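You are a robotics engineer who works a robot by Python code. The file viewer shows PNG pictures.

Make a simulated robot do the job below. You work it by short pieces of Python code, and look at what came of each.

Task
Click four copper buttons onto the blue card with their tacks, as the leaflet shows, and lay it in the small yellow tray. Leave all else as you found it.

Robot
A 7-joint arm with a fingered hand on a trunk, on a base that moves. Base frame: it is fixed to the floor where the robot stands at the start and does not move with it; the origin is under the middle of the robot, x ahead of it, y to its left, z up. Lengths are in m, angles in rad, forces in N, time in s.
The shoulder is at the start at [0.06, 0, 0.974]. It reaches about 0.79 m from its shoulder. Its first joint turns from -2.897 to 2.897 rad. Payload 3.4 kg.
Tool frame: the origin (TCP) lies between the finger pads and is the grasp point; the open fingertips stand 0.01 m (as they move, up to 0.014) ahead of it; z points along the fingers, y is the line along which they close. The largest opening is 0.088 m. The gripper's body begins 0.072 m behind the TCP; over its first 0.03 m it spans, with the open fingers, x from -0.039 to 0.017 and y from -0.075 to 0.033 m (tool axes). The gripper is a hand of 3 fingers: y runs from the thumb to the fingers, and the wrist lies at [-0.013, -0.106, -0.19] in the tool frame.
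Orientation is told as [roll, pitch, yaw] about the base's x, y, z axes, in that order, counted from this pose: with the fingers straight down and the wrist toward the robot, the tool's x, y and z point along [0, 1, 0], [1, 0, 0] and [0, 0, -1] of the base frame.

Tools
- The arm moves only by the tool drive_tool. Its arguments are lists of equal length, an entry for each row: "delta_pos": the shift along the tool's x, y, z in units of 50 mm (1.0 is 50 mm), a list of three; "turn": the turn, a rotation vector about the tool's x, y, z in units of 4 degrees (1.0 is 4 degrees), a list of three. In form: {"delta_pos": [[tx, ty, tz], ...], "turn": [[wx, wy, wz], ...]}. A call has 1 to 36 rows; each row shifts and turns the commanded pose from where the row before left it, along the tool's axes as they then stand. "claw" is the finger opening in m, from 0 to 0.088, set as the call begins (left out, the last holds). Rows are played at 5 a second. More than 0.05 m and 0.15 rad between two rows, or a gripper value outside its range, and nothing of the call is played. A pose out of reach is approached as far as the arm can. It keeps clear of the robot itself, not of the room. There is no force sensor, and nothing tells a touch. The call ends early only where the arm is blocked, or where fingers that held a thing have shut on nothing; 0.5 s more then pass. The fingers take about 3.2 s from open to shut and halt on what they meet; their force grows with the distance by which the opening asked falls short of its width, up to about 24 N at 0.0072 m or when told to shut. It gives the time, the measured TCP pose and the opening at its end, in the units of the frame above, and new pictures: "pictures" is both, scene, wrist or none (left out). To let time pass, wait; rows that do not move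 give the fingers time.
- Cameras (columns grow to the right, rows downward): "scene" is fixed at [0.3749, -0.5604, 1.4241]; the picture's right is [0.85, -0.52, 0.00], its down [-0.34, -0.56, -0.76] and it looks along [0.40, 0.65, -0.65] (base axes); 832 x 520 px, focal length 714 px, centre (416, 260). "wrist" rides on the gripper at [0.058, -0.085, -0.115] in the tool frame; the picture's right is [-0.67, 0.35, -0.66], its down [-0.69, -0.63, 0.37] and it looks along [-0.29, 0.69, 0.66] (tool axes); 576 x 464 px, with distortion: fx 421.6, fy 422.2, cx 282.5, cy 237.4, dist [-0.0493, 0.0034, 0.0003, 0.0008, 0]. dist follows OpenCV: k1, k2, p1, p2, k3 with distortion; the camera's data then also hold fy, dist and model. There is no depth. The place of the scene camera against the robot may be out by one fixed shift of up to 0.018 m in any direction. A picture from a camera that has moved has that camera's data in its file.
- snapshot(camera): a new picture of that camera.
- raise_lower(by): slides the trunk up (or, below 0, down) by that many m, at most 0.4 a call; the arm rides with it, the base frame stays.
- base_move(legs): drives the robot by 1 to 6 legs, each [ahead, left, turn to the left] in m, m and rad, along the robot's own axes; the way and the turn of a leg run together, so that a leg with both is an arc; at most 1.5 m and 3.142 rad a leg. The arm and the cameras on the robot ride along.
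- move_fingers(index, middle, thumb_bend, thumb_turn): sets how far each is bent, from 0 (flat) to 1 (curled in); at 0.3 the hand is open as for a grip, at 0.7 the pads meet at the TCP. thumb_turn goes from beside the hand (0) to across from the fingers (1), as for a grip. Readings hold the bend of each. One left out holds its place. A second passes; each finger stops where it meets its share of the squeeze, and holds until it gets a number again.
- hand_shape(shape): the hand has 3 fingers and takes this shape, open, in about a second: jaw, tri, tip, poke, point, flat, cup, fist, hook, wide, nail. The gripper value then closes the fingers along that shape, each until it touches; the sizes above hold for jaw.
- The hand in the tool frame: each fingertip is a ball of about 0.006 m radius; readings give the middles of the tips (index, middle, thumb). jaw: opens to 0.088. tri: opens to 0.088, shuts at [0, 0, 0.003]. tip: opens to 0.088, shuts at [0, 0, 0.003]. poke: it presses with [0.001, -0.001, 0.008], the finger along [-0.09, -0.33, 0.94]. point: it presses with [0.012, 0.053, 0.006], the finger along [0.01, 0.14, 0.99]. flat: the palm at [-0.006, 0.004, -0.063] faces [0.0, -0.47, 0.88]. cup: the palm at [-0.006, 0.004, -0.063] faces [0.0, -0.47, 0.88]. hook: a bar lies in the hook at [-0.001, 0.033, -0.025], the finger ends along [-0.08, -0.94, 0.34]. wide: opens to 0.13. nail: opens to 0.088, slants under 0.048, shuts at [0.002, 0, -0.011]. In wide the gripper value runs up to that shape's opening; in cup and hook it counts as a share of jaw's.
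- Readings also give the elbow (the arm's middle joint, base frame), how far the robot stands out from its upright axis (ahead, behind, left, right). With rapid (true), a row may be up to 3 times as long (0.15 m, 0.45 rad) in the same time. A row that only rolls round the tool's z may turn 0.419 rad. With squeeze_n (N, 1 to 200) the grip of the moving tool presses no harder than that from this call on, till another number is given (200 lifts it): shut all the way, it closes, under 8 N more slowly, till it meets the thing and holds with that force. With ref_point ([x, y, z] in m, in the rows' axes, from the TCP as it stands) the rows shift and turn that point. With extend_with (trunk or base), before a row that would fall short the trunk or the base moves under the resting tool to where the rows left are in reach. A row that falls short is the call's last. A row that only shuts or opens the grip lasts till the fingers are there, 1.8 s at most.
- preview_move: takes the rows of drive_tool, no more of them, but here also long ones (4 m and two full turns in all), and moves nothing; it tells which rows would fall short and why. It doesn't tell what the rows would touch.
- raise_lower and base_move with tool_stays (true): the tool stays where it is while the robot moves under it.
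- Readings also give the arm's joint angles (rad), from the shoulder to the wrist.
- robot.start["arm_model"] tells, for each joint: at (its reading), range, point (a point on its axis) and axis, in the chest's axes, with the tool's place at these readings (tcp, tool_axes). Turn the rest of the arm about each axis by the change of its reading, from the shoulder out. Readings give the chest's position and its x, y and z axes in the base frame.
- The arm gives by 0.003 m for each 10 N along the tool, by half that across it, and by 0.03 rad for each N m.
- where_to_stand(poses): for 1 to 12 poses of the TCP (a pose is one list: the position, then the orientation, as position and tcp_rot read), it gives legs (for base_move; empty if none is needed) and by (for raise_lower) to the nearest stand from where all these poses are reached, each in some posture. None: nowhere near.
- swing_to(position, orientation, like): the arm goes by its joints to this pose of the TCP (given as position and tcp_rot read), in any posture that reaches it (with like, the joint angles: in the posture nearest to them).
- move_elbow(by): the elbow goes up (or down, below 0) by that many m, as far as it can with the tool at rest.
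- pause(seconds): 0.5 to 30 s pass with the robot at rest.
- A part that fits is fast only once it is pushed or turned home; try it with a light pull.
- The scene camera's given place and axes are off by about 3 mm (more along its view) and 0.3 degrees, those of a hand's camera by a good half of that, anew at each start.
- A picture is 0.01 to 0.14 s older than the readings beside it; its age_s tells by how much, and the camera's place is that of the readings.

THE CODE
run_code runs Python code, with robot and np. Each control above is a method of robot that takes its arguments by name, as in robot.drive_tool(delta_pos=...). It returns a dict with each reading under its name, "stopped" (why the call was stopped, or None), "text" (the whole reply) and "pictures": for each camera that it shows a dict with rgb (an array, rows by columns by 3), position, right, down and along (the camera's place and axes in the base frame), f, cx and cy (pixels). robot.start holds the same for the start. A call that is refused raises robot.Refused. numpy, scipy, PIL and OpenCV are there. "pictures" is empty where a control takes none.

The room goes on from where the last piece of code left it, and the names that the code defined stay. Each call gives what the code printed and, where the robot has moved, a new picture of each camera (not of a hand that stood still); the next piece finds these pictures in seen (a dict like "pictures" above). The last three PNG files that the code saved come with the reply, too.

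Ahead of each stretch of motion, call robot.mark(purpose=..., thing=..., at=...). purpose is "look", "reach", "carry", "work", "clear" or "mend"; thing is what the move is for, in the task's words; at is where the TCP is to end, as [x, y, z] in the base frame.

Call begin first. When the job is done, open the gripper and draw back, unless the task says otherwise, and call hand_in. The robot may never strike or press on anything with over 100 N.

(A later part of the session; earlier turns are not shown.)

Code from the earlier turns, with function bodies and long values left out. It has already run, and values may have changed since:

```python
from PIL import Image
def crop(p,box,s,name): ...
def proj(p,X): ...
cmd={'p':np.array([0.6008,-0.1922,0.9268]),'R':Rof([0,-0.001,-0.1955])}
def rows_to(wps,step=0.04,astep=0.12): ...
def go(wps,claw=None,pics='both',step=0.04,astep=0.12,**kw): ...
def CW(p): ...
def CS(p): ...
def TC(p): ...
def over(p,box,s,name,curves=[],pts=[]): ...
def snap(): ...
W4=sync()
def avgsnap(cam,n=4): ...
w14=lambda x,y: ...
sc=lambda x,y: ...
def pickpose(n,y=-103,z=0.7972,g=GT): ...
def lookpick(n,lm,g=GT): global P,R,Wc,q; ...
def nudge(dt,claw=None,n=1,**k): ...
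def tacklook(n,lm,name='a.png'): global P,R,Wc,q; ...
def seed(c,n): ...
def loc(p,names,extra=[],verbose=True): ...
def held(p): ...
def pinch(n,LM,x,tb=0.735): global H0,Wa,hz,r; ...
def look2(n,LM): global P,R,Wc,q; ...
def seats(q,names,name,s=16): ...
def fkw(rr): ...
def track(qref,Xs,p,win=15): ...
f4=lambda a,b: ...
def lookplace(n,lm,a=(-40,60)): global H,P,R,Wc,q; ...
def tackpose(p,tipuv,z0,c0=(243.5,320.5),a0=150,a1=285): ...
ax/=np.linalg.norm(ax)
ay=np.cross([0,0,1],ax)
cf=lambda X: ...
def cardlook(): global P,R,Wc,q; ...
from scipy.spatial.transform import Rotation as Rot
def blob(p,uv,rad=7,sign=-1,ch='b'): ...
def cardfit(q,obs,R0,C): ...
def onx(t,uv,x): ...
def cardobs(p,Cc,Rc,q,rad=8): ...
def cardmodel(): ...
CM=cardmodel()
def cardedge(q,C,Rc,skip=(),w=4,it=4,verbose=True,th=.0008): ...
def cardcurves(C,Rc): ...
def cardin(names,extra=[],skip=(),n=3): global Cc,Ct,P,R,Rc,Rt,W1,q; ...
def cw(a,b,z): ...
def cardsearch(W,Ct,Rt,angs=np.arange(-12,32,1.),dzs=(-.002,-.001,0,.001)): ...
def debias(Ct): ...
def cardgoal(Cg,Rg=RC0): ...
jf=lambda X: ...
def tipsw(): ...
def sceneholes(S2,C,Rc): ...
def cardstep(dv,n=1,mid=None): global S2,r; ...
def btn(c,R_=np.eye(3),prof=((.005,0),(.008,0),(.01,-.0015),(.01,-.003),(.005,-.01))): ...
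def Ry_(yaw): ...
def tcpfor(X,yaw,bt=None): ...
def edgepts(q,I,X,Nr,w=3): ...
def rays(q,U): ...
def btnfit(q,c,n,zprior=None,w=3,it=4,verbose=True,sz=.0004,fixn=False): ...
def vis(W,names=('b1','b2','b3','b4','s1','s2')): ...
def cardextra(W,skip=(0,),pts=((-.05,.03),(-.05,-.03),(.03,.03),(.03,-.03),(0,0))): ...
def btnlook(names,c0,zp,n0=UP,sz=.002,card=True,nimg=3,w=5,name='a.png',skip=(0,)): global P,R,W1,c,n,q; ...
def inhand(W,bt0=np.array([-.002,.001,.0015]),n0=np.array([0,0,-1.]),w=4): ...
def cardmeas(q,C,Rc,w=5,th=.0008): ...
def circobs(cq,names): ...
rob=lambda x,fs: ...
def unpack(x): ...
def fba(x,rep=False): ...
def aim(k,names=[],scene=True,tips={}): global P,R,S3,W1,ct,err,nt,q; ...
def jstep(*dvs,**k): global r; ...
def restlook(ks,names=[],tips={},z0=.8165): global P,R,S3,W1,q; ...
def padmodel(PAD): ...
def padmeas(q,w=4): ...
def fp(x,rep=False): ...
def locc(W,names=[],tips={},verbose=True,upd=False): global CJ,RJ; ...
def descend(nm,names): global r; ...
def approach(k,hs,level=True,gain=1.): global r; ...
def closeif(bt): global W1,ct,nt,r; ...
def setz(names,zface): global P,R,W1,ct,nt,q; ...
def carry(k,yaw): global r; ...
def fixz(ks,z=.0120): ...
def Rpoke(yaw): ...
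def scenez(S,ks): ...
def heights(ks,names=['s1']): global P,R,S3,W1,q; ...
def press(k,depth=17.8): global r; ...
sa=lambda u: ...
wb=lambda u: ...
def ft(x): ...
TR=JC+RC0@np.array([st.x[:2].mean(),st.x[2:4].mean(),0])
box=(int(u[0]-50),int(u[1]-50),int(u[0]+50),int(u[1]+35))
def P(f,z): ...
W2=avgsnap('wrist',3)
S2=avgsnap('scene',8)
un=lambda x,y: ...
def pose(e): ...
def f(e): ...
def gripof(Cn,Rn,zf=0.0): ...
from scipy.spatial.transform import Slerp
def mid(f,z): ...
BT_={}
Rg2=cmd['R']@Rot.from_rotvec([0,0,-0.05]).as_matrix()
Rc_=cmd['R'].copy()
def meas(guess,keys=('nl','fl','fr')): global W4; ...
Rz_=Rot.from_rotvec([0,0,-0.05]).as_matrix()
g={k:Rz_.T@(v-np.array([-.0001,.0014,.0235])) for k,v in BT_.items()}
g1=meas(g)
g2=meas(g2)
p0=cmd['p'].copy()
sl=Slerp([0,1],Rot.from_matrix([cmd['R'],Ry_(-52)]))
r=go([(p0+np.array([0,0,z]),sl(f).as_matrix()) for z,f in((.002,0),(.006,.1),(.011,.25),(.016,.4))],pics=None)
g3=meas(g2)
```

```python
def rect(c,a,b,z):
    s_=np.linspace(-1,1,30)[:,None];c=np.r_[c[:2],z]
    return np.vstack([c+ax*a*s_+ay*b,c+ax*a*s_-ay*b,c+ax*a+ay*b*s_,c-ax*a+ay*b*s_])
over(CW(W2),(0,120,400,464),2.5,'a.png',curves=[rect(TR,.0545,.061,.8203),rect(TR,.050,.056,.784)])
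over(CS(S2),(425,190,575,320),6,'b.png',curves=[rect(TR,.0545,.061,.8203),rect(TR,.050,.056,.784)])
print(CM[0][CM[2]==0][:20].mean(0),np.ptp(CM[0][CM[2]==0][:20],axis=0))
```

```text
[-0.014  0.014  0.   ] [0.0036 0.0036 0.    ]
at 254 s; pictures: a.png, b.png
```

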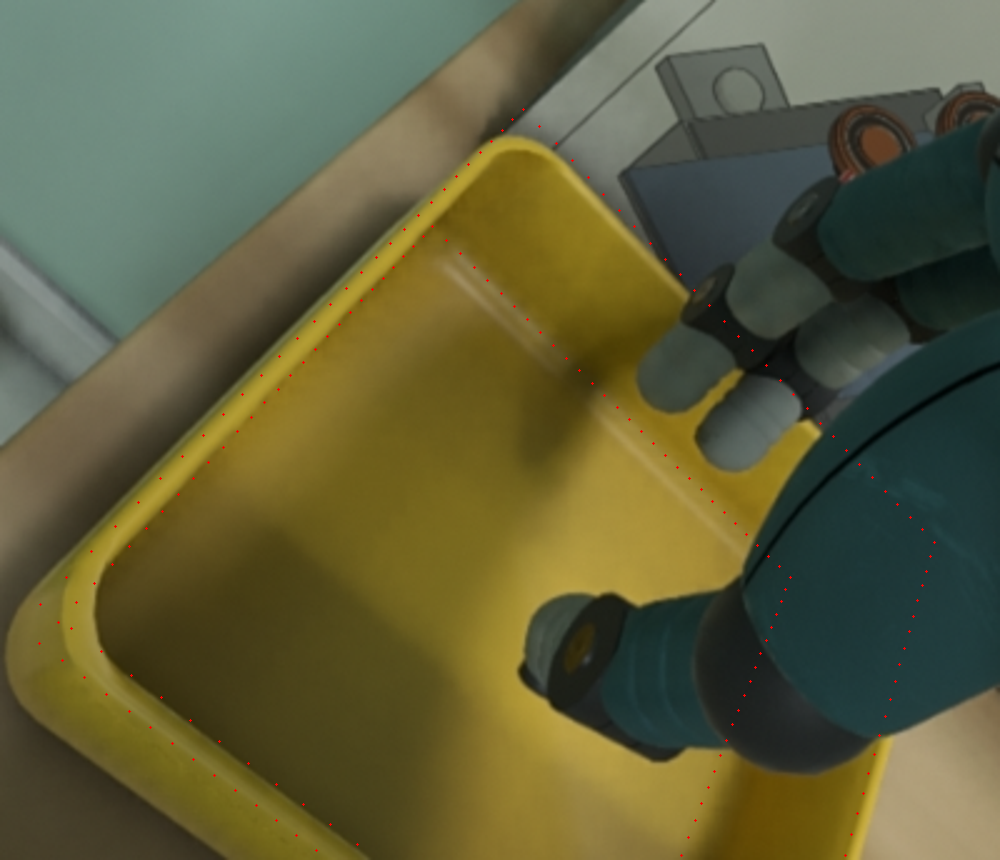

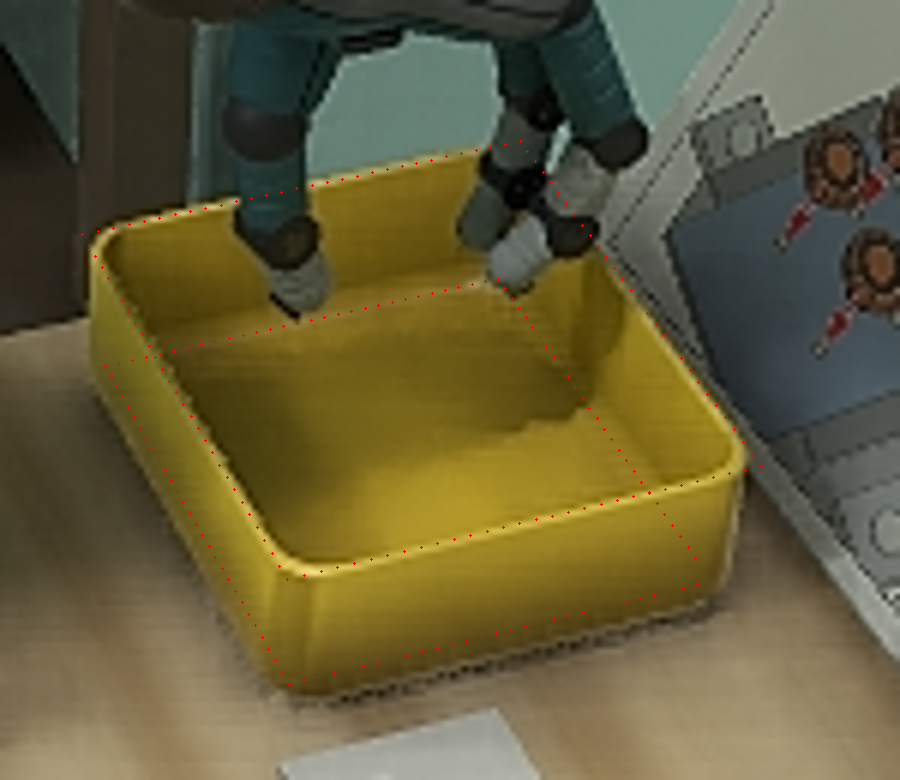

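```python
T=np.r_[TR[:2],0]-ax*0.0035+ay*0.002
p0=cmd['p'].copy()
def P(f,z): 
    q_=p0+(T-p0)*f;q_[2]=z;return q_
wps=[(P(.05,.843),-46),(P(.2,.847),-33),(P(.92,.847),32),(P(1,.841),38.5)]
dp,tn,_,_=rows_to(wps,0.04,0.12)
tx=robot.preview_move(delta_pos=dp+[[0,0,.9]],turn=tn+[[0,0,0]])['text'];print(len(dp),tx)
t=TC(snap());c,n=btnfit(t,g3['nl'].copy(),np.array([-.03,.08,-1.]),w=3,it=3);print(c*1e3,n)
if tx.startswith('every row') and np.linalg.norm(c-g3['nl'])<.0012:
    r=go(wps,astep=0.12,pics=None)
    g4=meas(g3);S5=avgsnap('scene',4);crop(S5,box,7,'b.png');crop(S5,(425,190,575,320),6,'c.png')
```

```text
15 every row is in reach
fingertips at the last pose, as now bent (base frame): [[0.848, 0.04, 0.792], [0.86, 0.032, 0.793], [0.805, -0.002, 0.794]]
  btn n 67 55 mad 0.029 b 0.01
[ -2.0798 -16.2277   2.5954] [-0.041   0.0687 -0.9968]
at 259 s; pictures: scene, wrist
```

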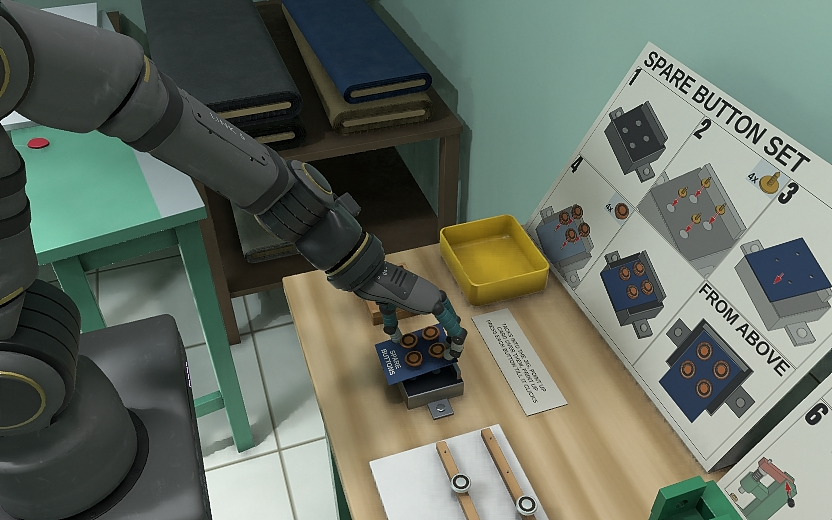

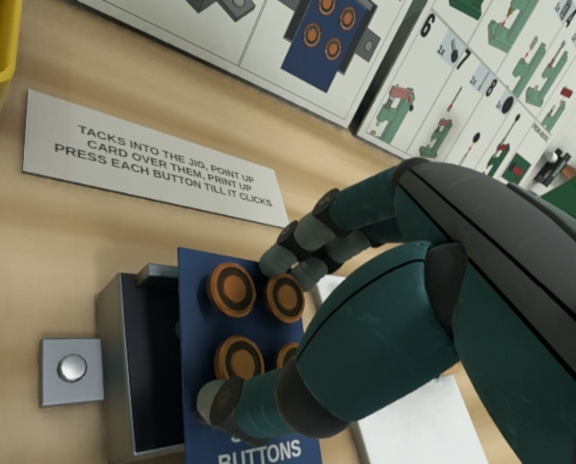

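```python
t=TC(seen['wrist'])
for k in ('nl','fl','fr'):
    c,n=btnfit(t,g3[k].copy(),np.array([-.03,.03,-1.]),w=4,it=5);print(k,(c*1e3).round(2),n.round(3),'was',(g3[k]*1e3).round(2))
a=Image.fromarray(W4['rgb']).crop((150,210,350,464)).resize((700,889),Image.BICUBIC);b=Image.fromarray(seen['wrist']['rgb']).crop((150,210,350,464)).resize((700,889),Image.BICUBIC)
Image.fromarray(np.hstack([a,b])).save('a.png');crop(seen['scene'],box,7,'b.png')
```

```text
btn n 58 55 mad 0.027 b 0.02
nl [ -1.18 -16.55   1.69] [-0.049  0.076 -0.996] was [ -0.88 -17.29   1.05]
  btn n 90 90 mad 0.025 b 0.02
fl [16.14  2.76 -0.19] [-0.044  0.021 -0.999] was [16.72  2.18 -0.15]
  btn n 90 75 mad 0.036 b 0.04
fr [-5.2  18.08  1.03] [-0.035 -0.044 -0.998] was [-4.33 17.2   0.27]
at 259 s; pictures: a.png, b.png
```

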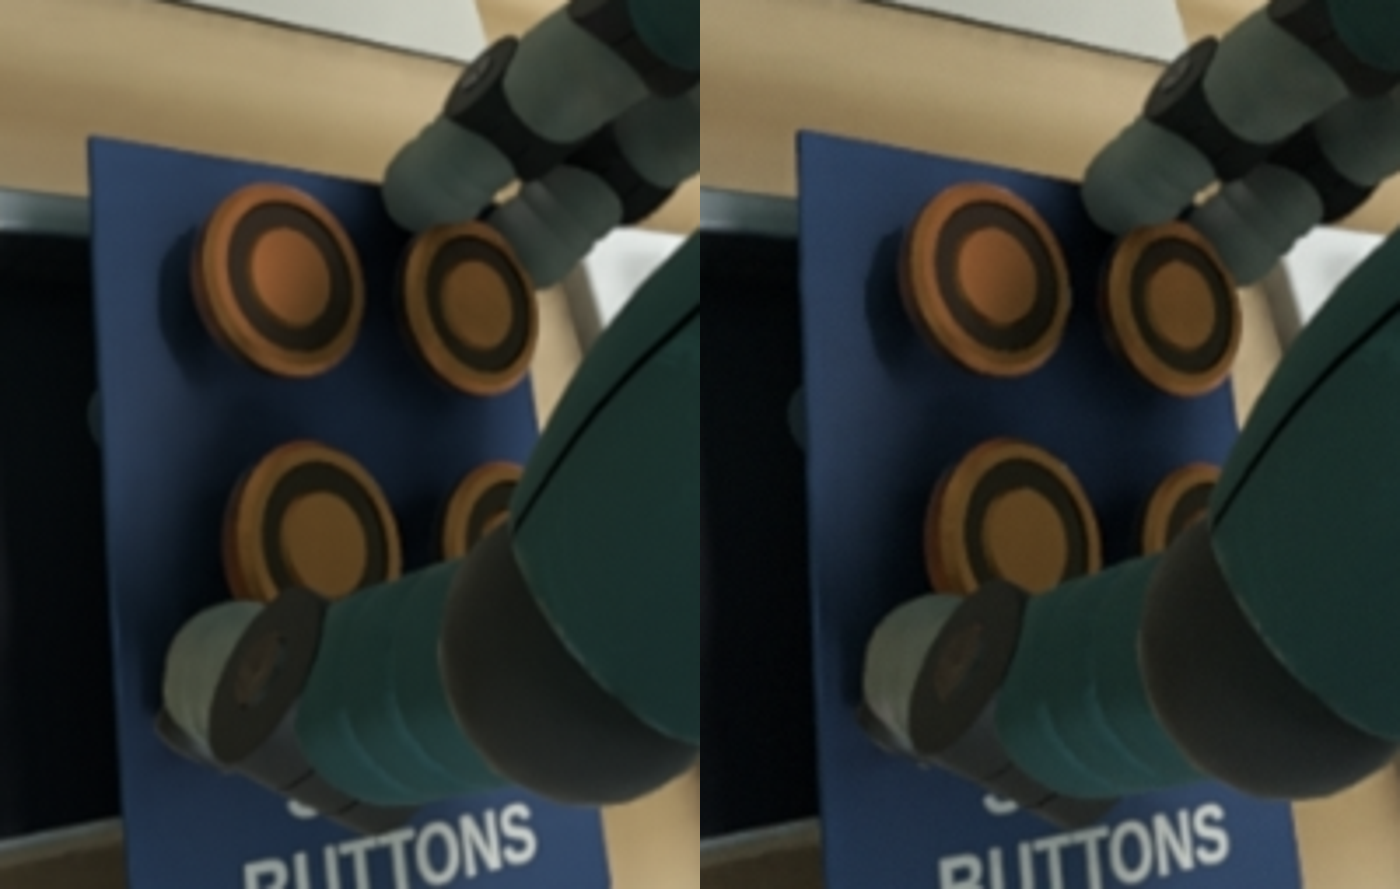

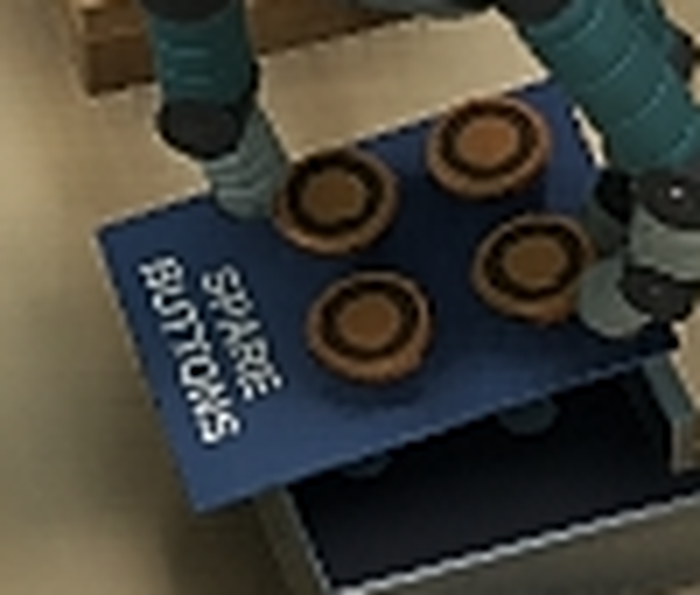

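```python
robot.mark(purpose='carry',thing='blue card',at=[float(T[0]),float(T[1]),0.798])
wps=[(P(.05,.843),-46),(P(.2,.847),-33),(P(.92,.847),32),(P(1,.843),38.5),(P(1,.836),38.5),(P(1,.822),38.5),(P(1,.809),38.5),(P(1,.802),38.5)]
r=go(wps,astep=0.125,pics=None)
g4=meas(g3);S5=avgsnap('scene',4);crop(S5,box,7,'b.png');crop(S5,(425,190,575,320),6,'c.png')
```

```text
t 264.7 stop None pos [0.8302, 0.0187, 0.8027] rot [0.004, 0.004, 0.672] open 0.0497 
  cmd [0.8312 0.0193 0.802 ] [0.    0.    0.672] tips [[0.005, 0.0273, 0.0041], [-0.0106, 0.0327, 0.0026], [-0.0013, -0.0318, 0.0031]] 
  q [0.543, 1.031, 1.052, 1.487, -0.707, 0.559, -0.356] chest [0.2294, -0.021, 0.9737]
  btn n 61 51 mad 0.037 b 0.07
nl [ -0.55 -18.15  -0.36] [-0.024  0.031 -0.999]
  btn n 90 79 mad 0.042 b 0.13
fl [16.37  1.93 -0.45] [ 0.027 -0.036 -0.999]
  btn n 90 72 mad 0.05 b 0.08
fr [-5.67 17.54  0.88] [ 0.092 -0.111 -0.99 ]
at 266 s; pictures: scene, wrist, a.png, b.png, c.png
```

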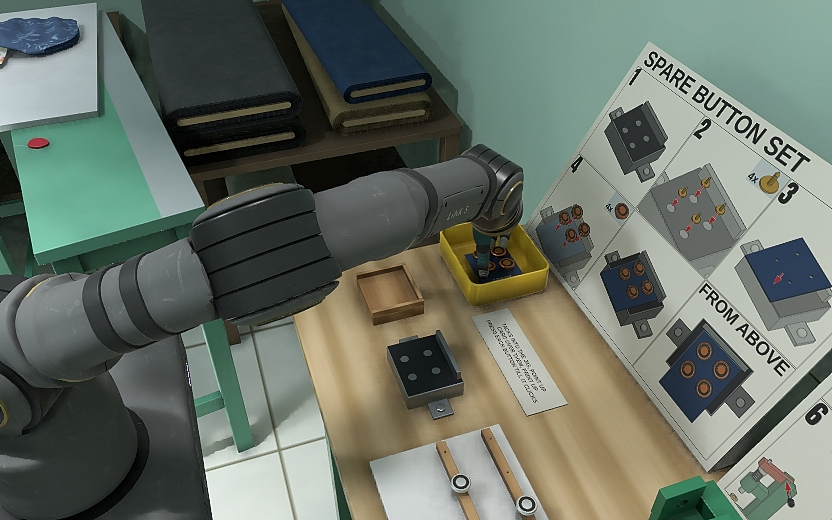

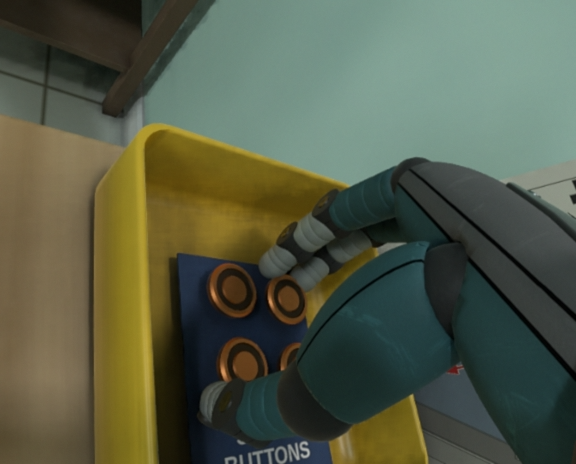

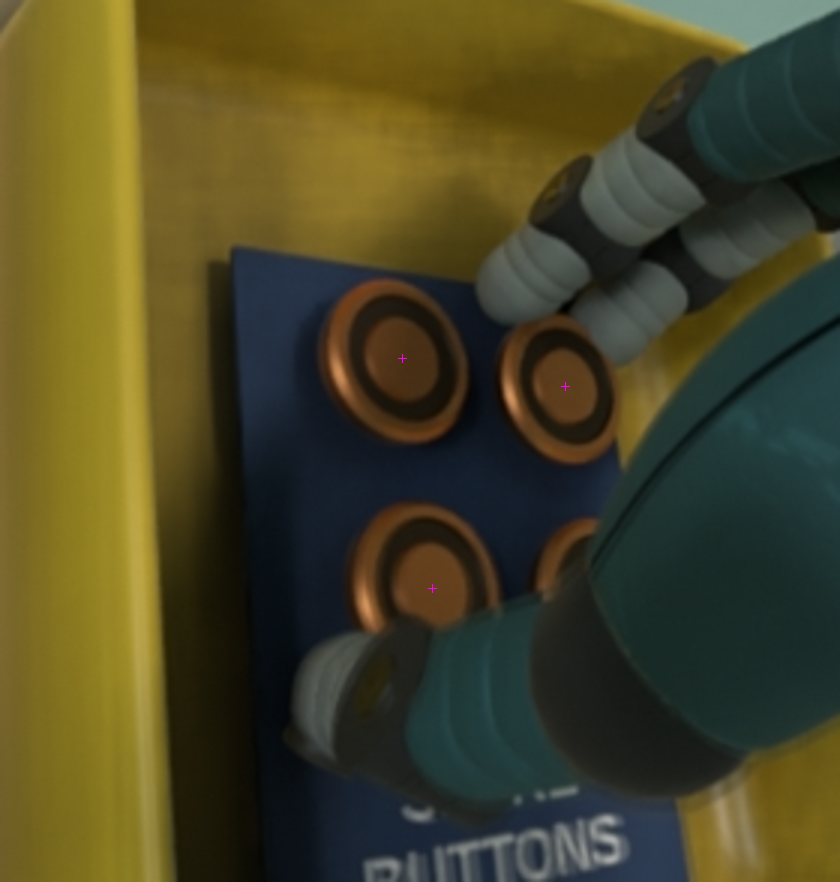

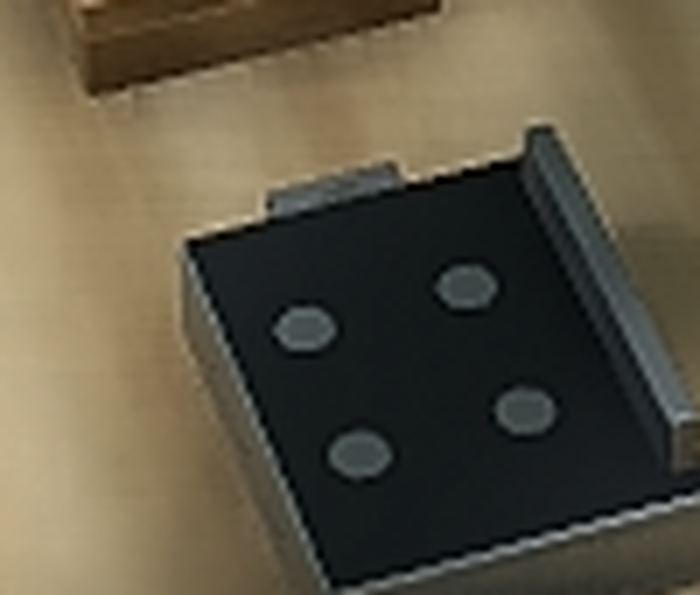

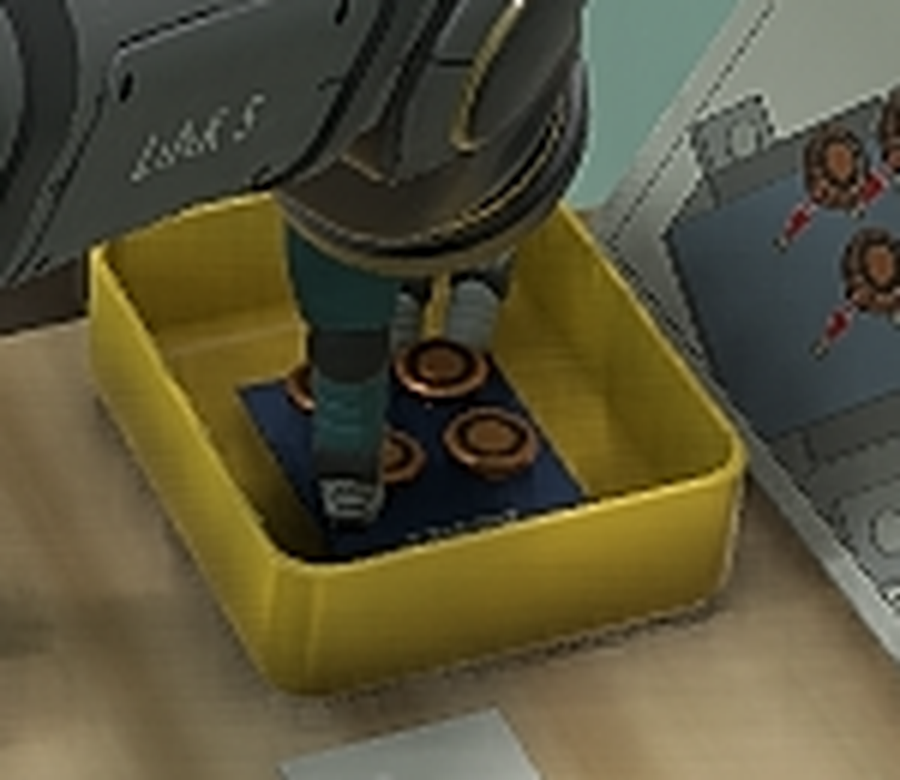

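```python
r=go([(P(1,.7992),None),(P(1,.7972),None)],pics=None)
g5=meas(g4)
robot.mark(purpose='clear',thing='blue card',at=[0.76,0.0,0.92])
r=nudge([0,0,0],claw=0.061,n=1,squeeze_n=200)
g6=meas(g5);S6=avgsnap('scene',3);crop(S6,(425,190,575,320),6,'c.png')
```

```text
t 266.5 stop None pos [0.8305, 0.0189, 0.7987] rot [0.004, 0.004, 0.672] open 0.0478 
  cmd [0.8312 0.0193 0.7972] [0.    0.    0.672] tips [[0.005, 0.0273, 0.0041], [-0.0106, 0.0327, 0.0026], [-0.0011, -0.0317, 0.0013]] 
  q [0.536, 1.038, 1.044, 1.487, -0.71, 0.55, -0.354] chest [0.2295, -0.021, 0.9737]
  btn n 60 53 mad 0.043 b 0.13
nl [  1.27 -20.85  -5.09] [-0.027  0.034 -0.999]
  btn n 90 77 mad 0.05 b 0.12
fl [16.51  2.16 -0.59] [ 0.036 -0.029 -0.999]
  btn n 90 63 mad 0.054 b 0.09
fr [-5.81 17.63  0.95] [ 0.095 -0.114 -0.989]
t 268.0 stop None pos [0.8308, 0.0184, 0.7998] rot [0.004, 0.004, 0.672] open 0.0613 
  cmd [0.8312 0.0193 0.7972] [0.    0.    0.672] tips [[0.0048, 0.0356, 0.0034], [-0.0099, 0.0364, 0.003], [-0.0002, -0.0389, 0.0018]] 
  q [0.538, 1.038, 1.044, 1.489, -0.71, 0.548, -0.354] chest [0.2294, -0.021, 0.9737]
  btn n 70 59 mad 0.028 b 0.01
nl [ -1.43 -18.44   1.39] [ 0.001  0.006 -1.   ]
  btn n 90 76 mad 0.043 b 0.11
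fl [16.5   2.23  0.01] [ 0.013 -0.06  -0.998]
  btn n 90 77 mad 0.049 b 0.11
fr [-5.41 17.74  0.76] [ 0.044 -0.067 -0.997]
at 268 s; pictures: scene, wrist, a.png, c.png
```

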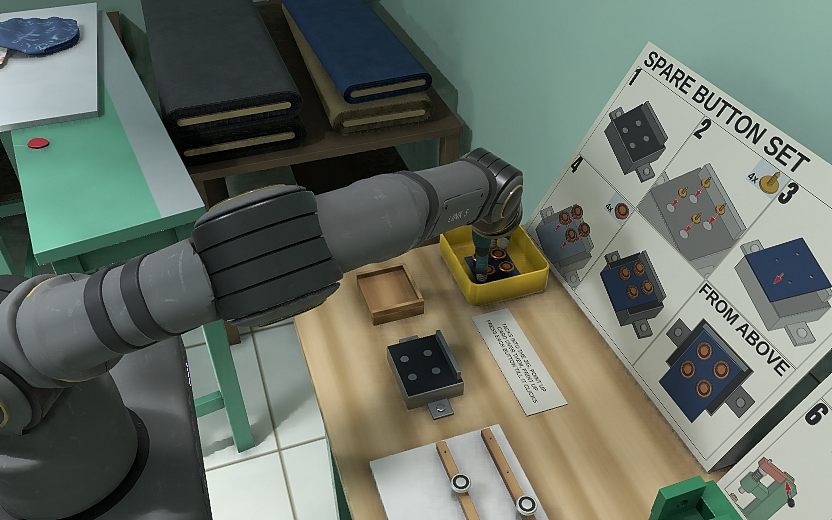

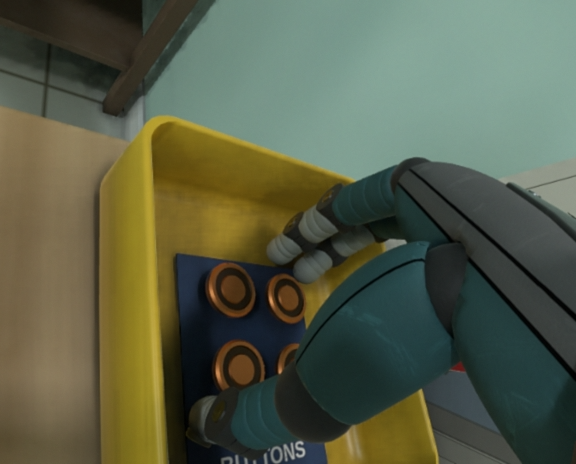

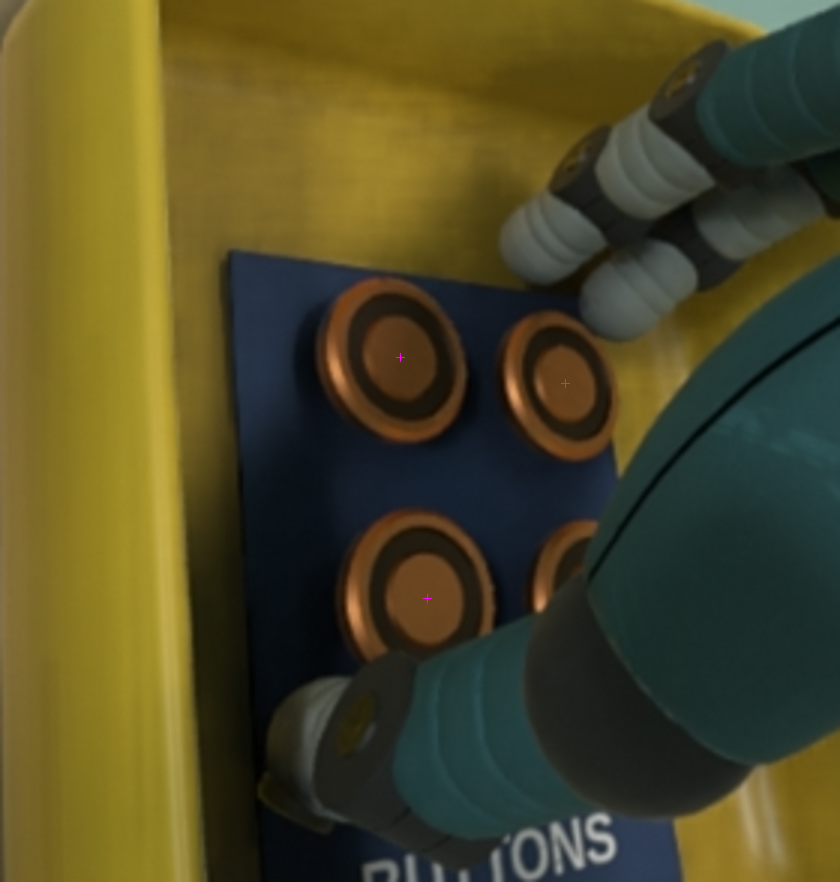

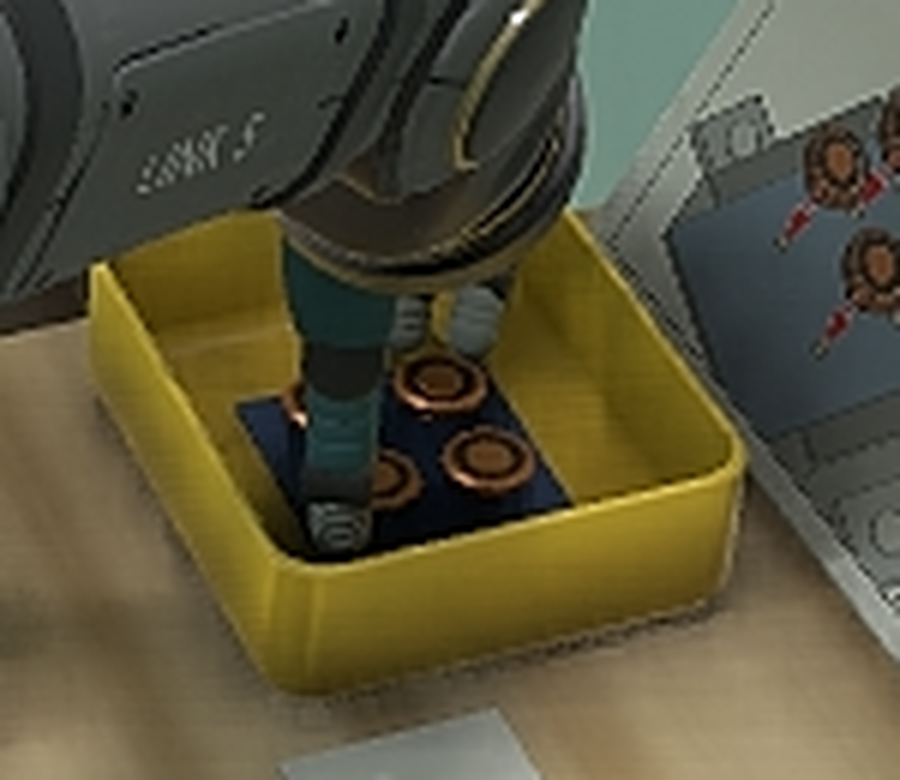

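```python
wps=[(P(1,.806),None),(P(1,.826),None),(P(1,.852),None),(np.array([.815,.015,.882]),33),(np.array([.76,0.0,.92]),20)]
dp,tn,_,_=rows_to(wps);tx=robot.preview_move(delta_pos=dp,turn=tn)['text'];print(tx)
if tx.startswith('every row'):
    r=go(wps,pics=None)
    S7=avgsnap('scene',6);crop(S7,(425,190,575,320),6,'c.png')
    W7=avgsnap('wrist',4);u=proj(CW(W7),np.r_[TR[:2],.79]);crop(W7,(int(u[0]-100),int(u[1]-100),int(u[0]+100),int(u[1]+100)),4,'b.png')
    Image.fromarray(np.vstack([robot.start['pictures']['scene']['rgb'],S7['rgb']])).save('a.png')
```

```text
every row is in reach
fingertips at the last pose, as now bent (base frame): [[0.791, 0.016, 0.916], [0.797, 0.002, 0.917], [0.723, -0.014, 0.918]]
t 269.8 stop None pos [0.7582, -0.0017, 0.9211] rot [0.005, -0.004, 0.35] open 0.0613 
  cmd [0.76 0.   0.92] [0.     0.     0.3491] tips [[0.0048, 0.0356, 0.0034], [-0.0099, 0.0364, 0.003], [-0.0002, -0.0389, 0.0018]] 
  q [0.918, 0.494, 1.293, 1.855, -0.511, 0.539, 0.002] chest [0.2292, -0.021, 0.9732]
at 270 s; pictures: scene, wrist, c.png, b.png, a.png
```

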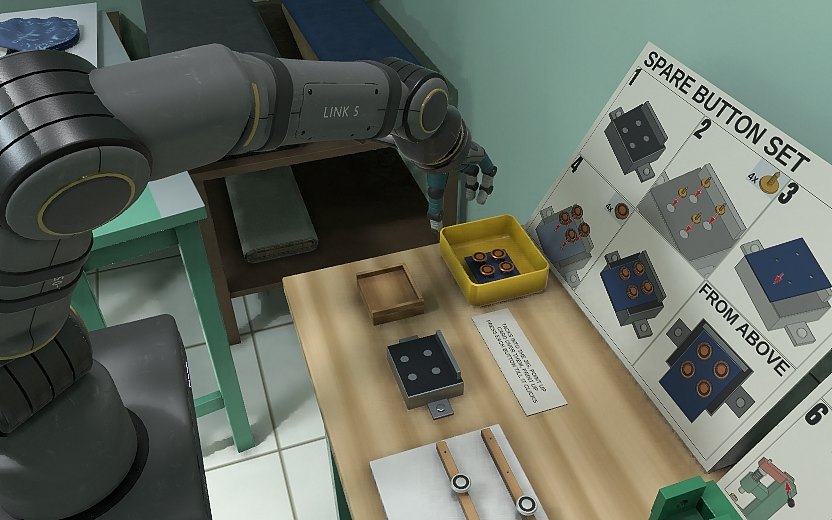

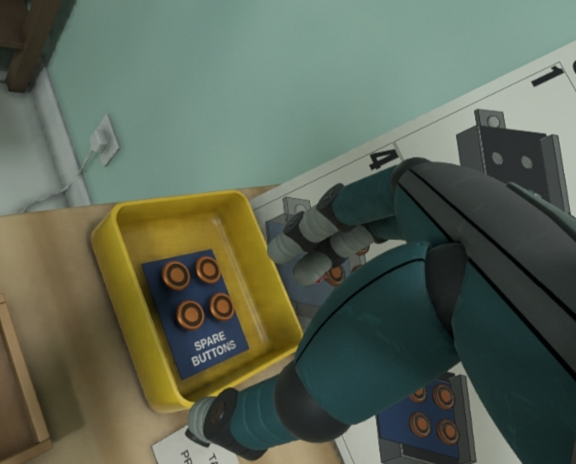

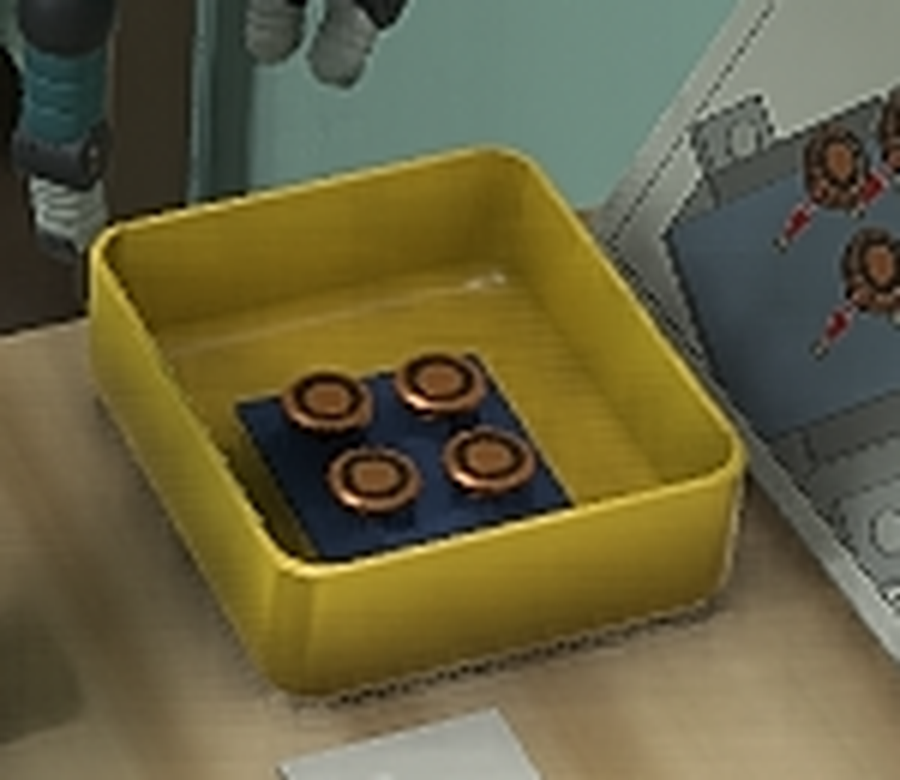

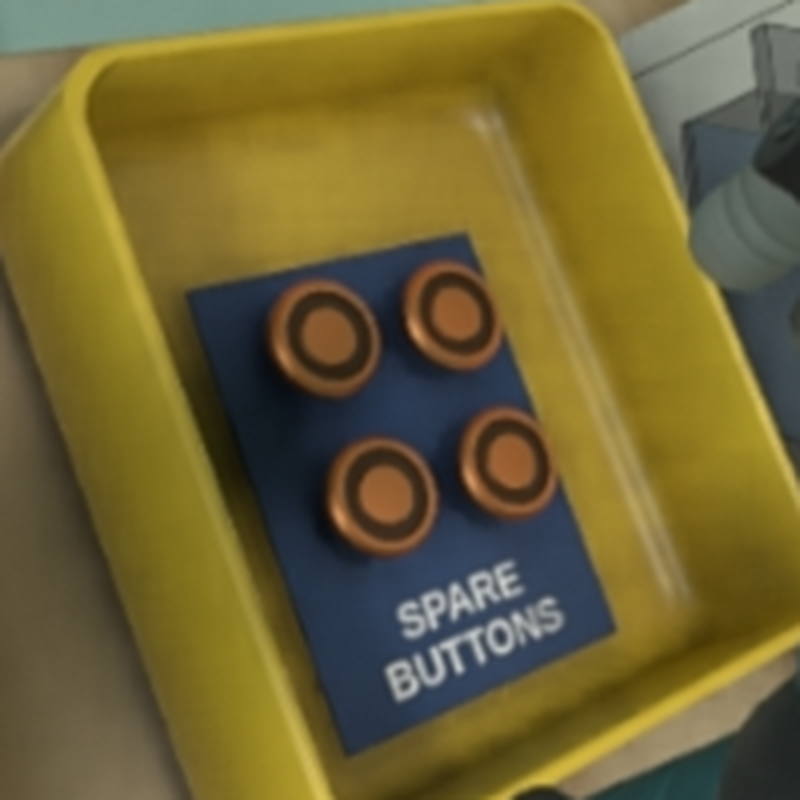

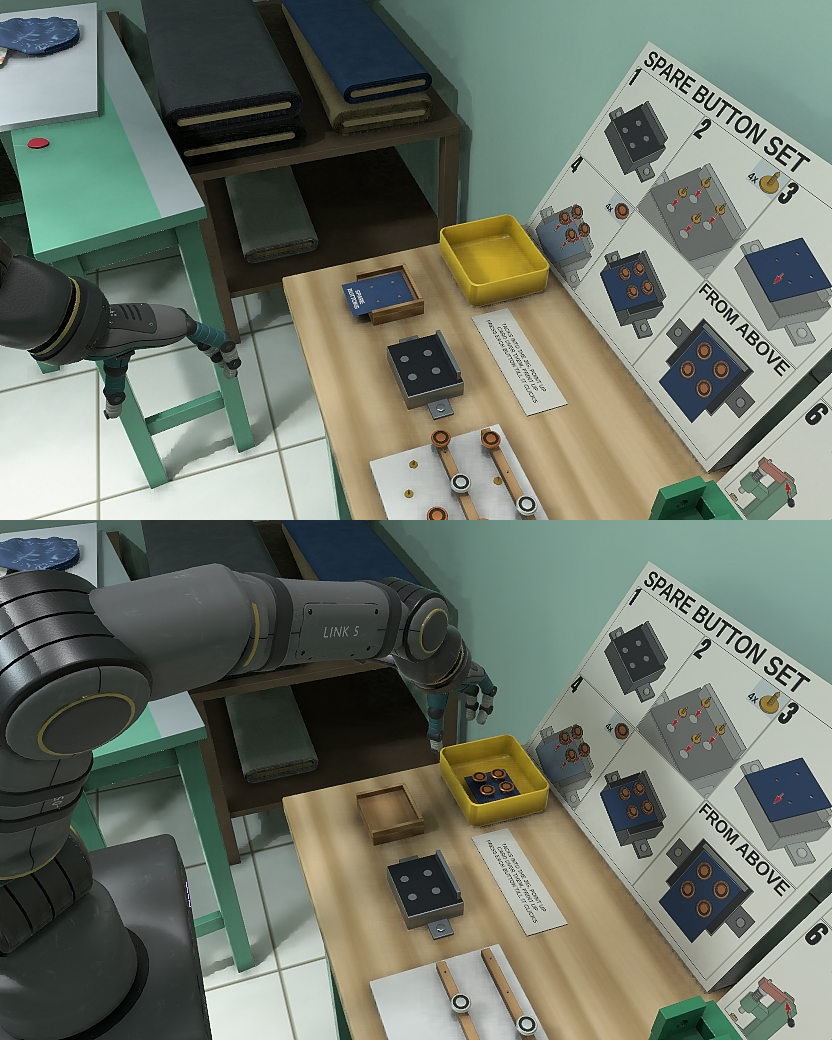

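Request:
hand_in()

```text
Handed in.
```

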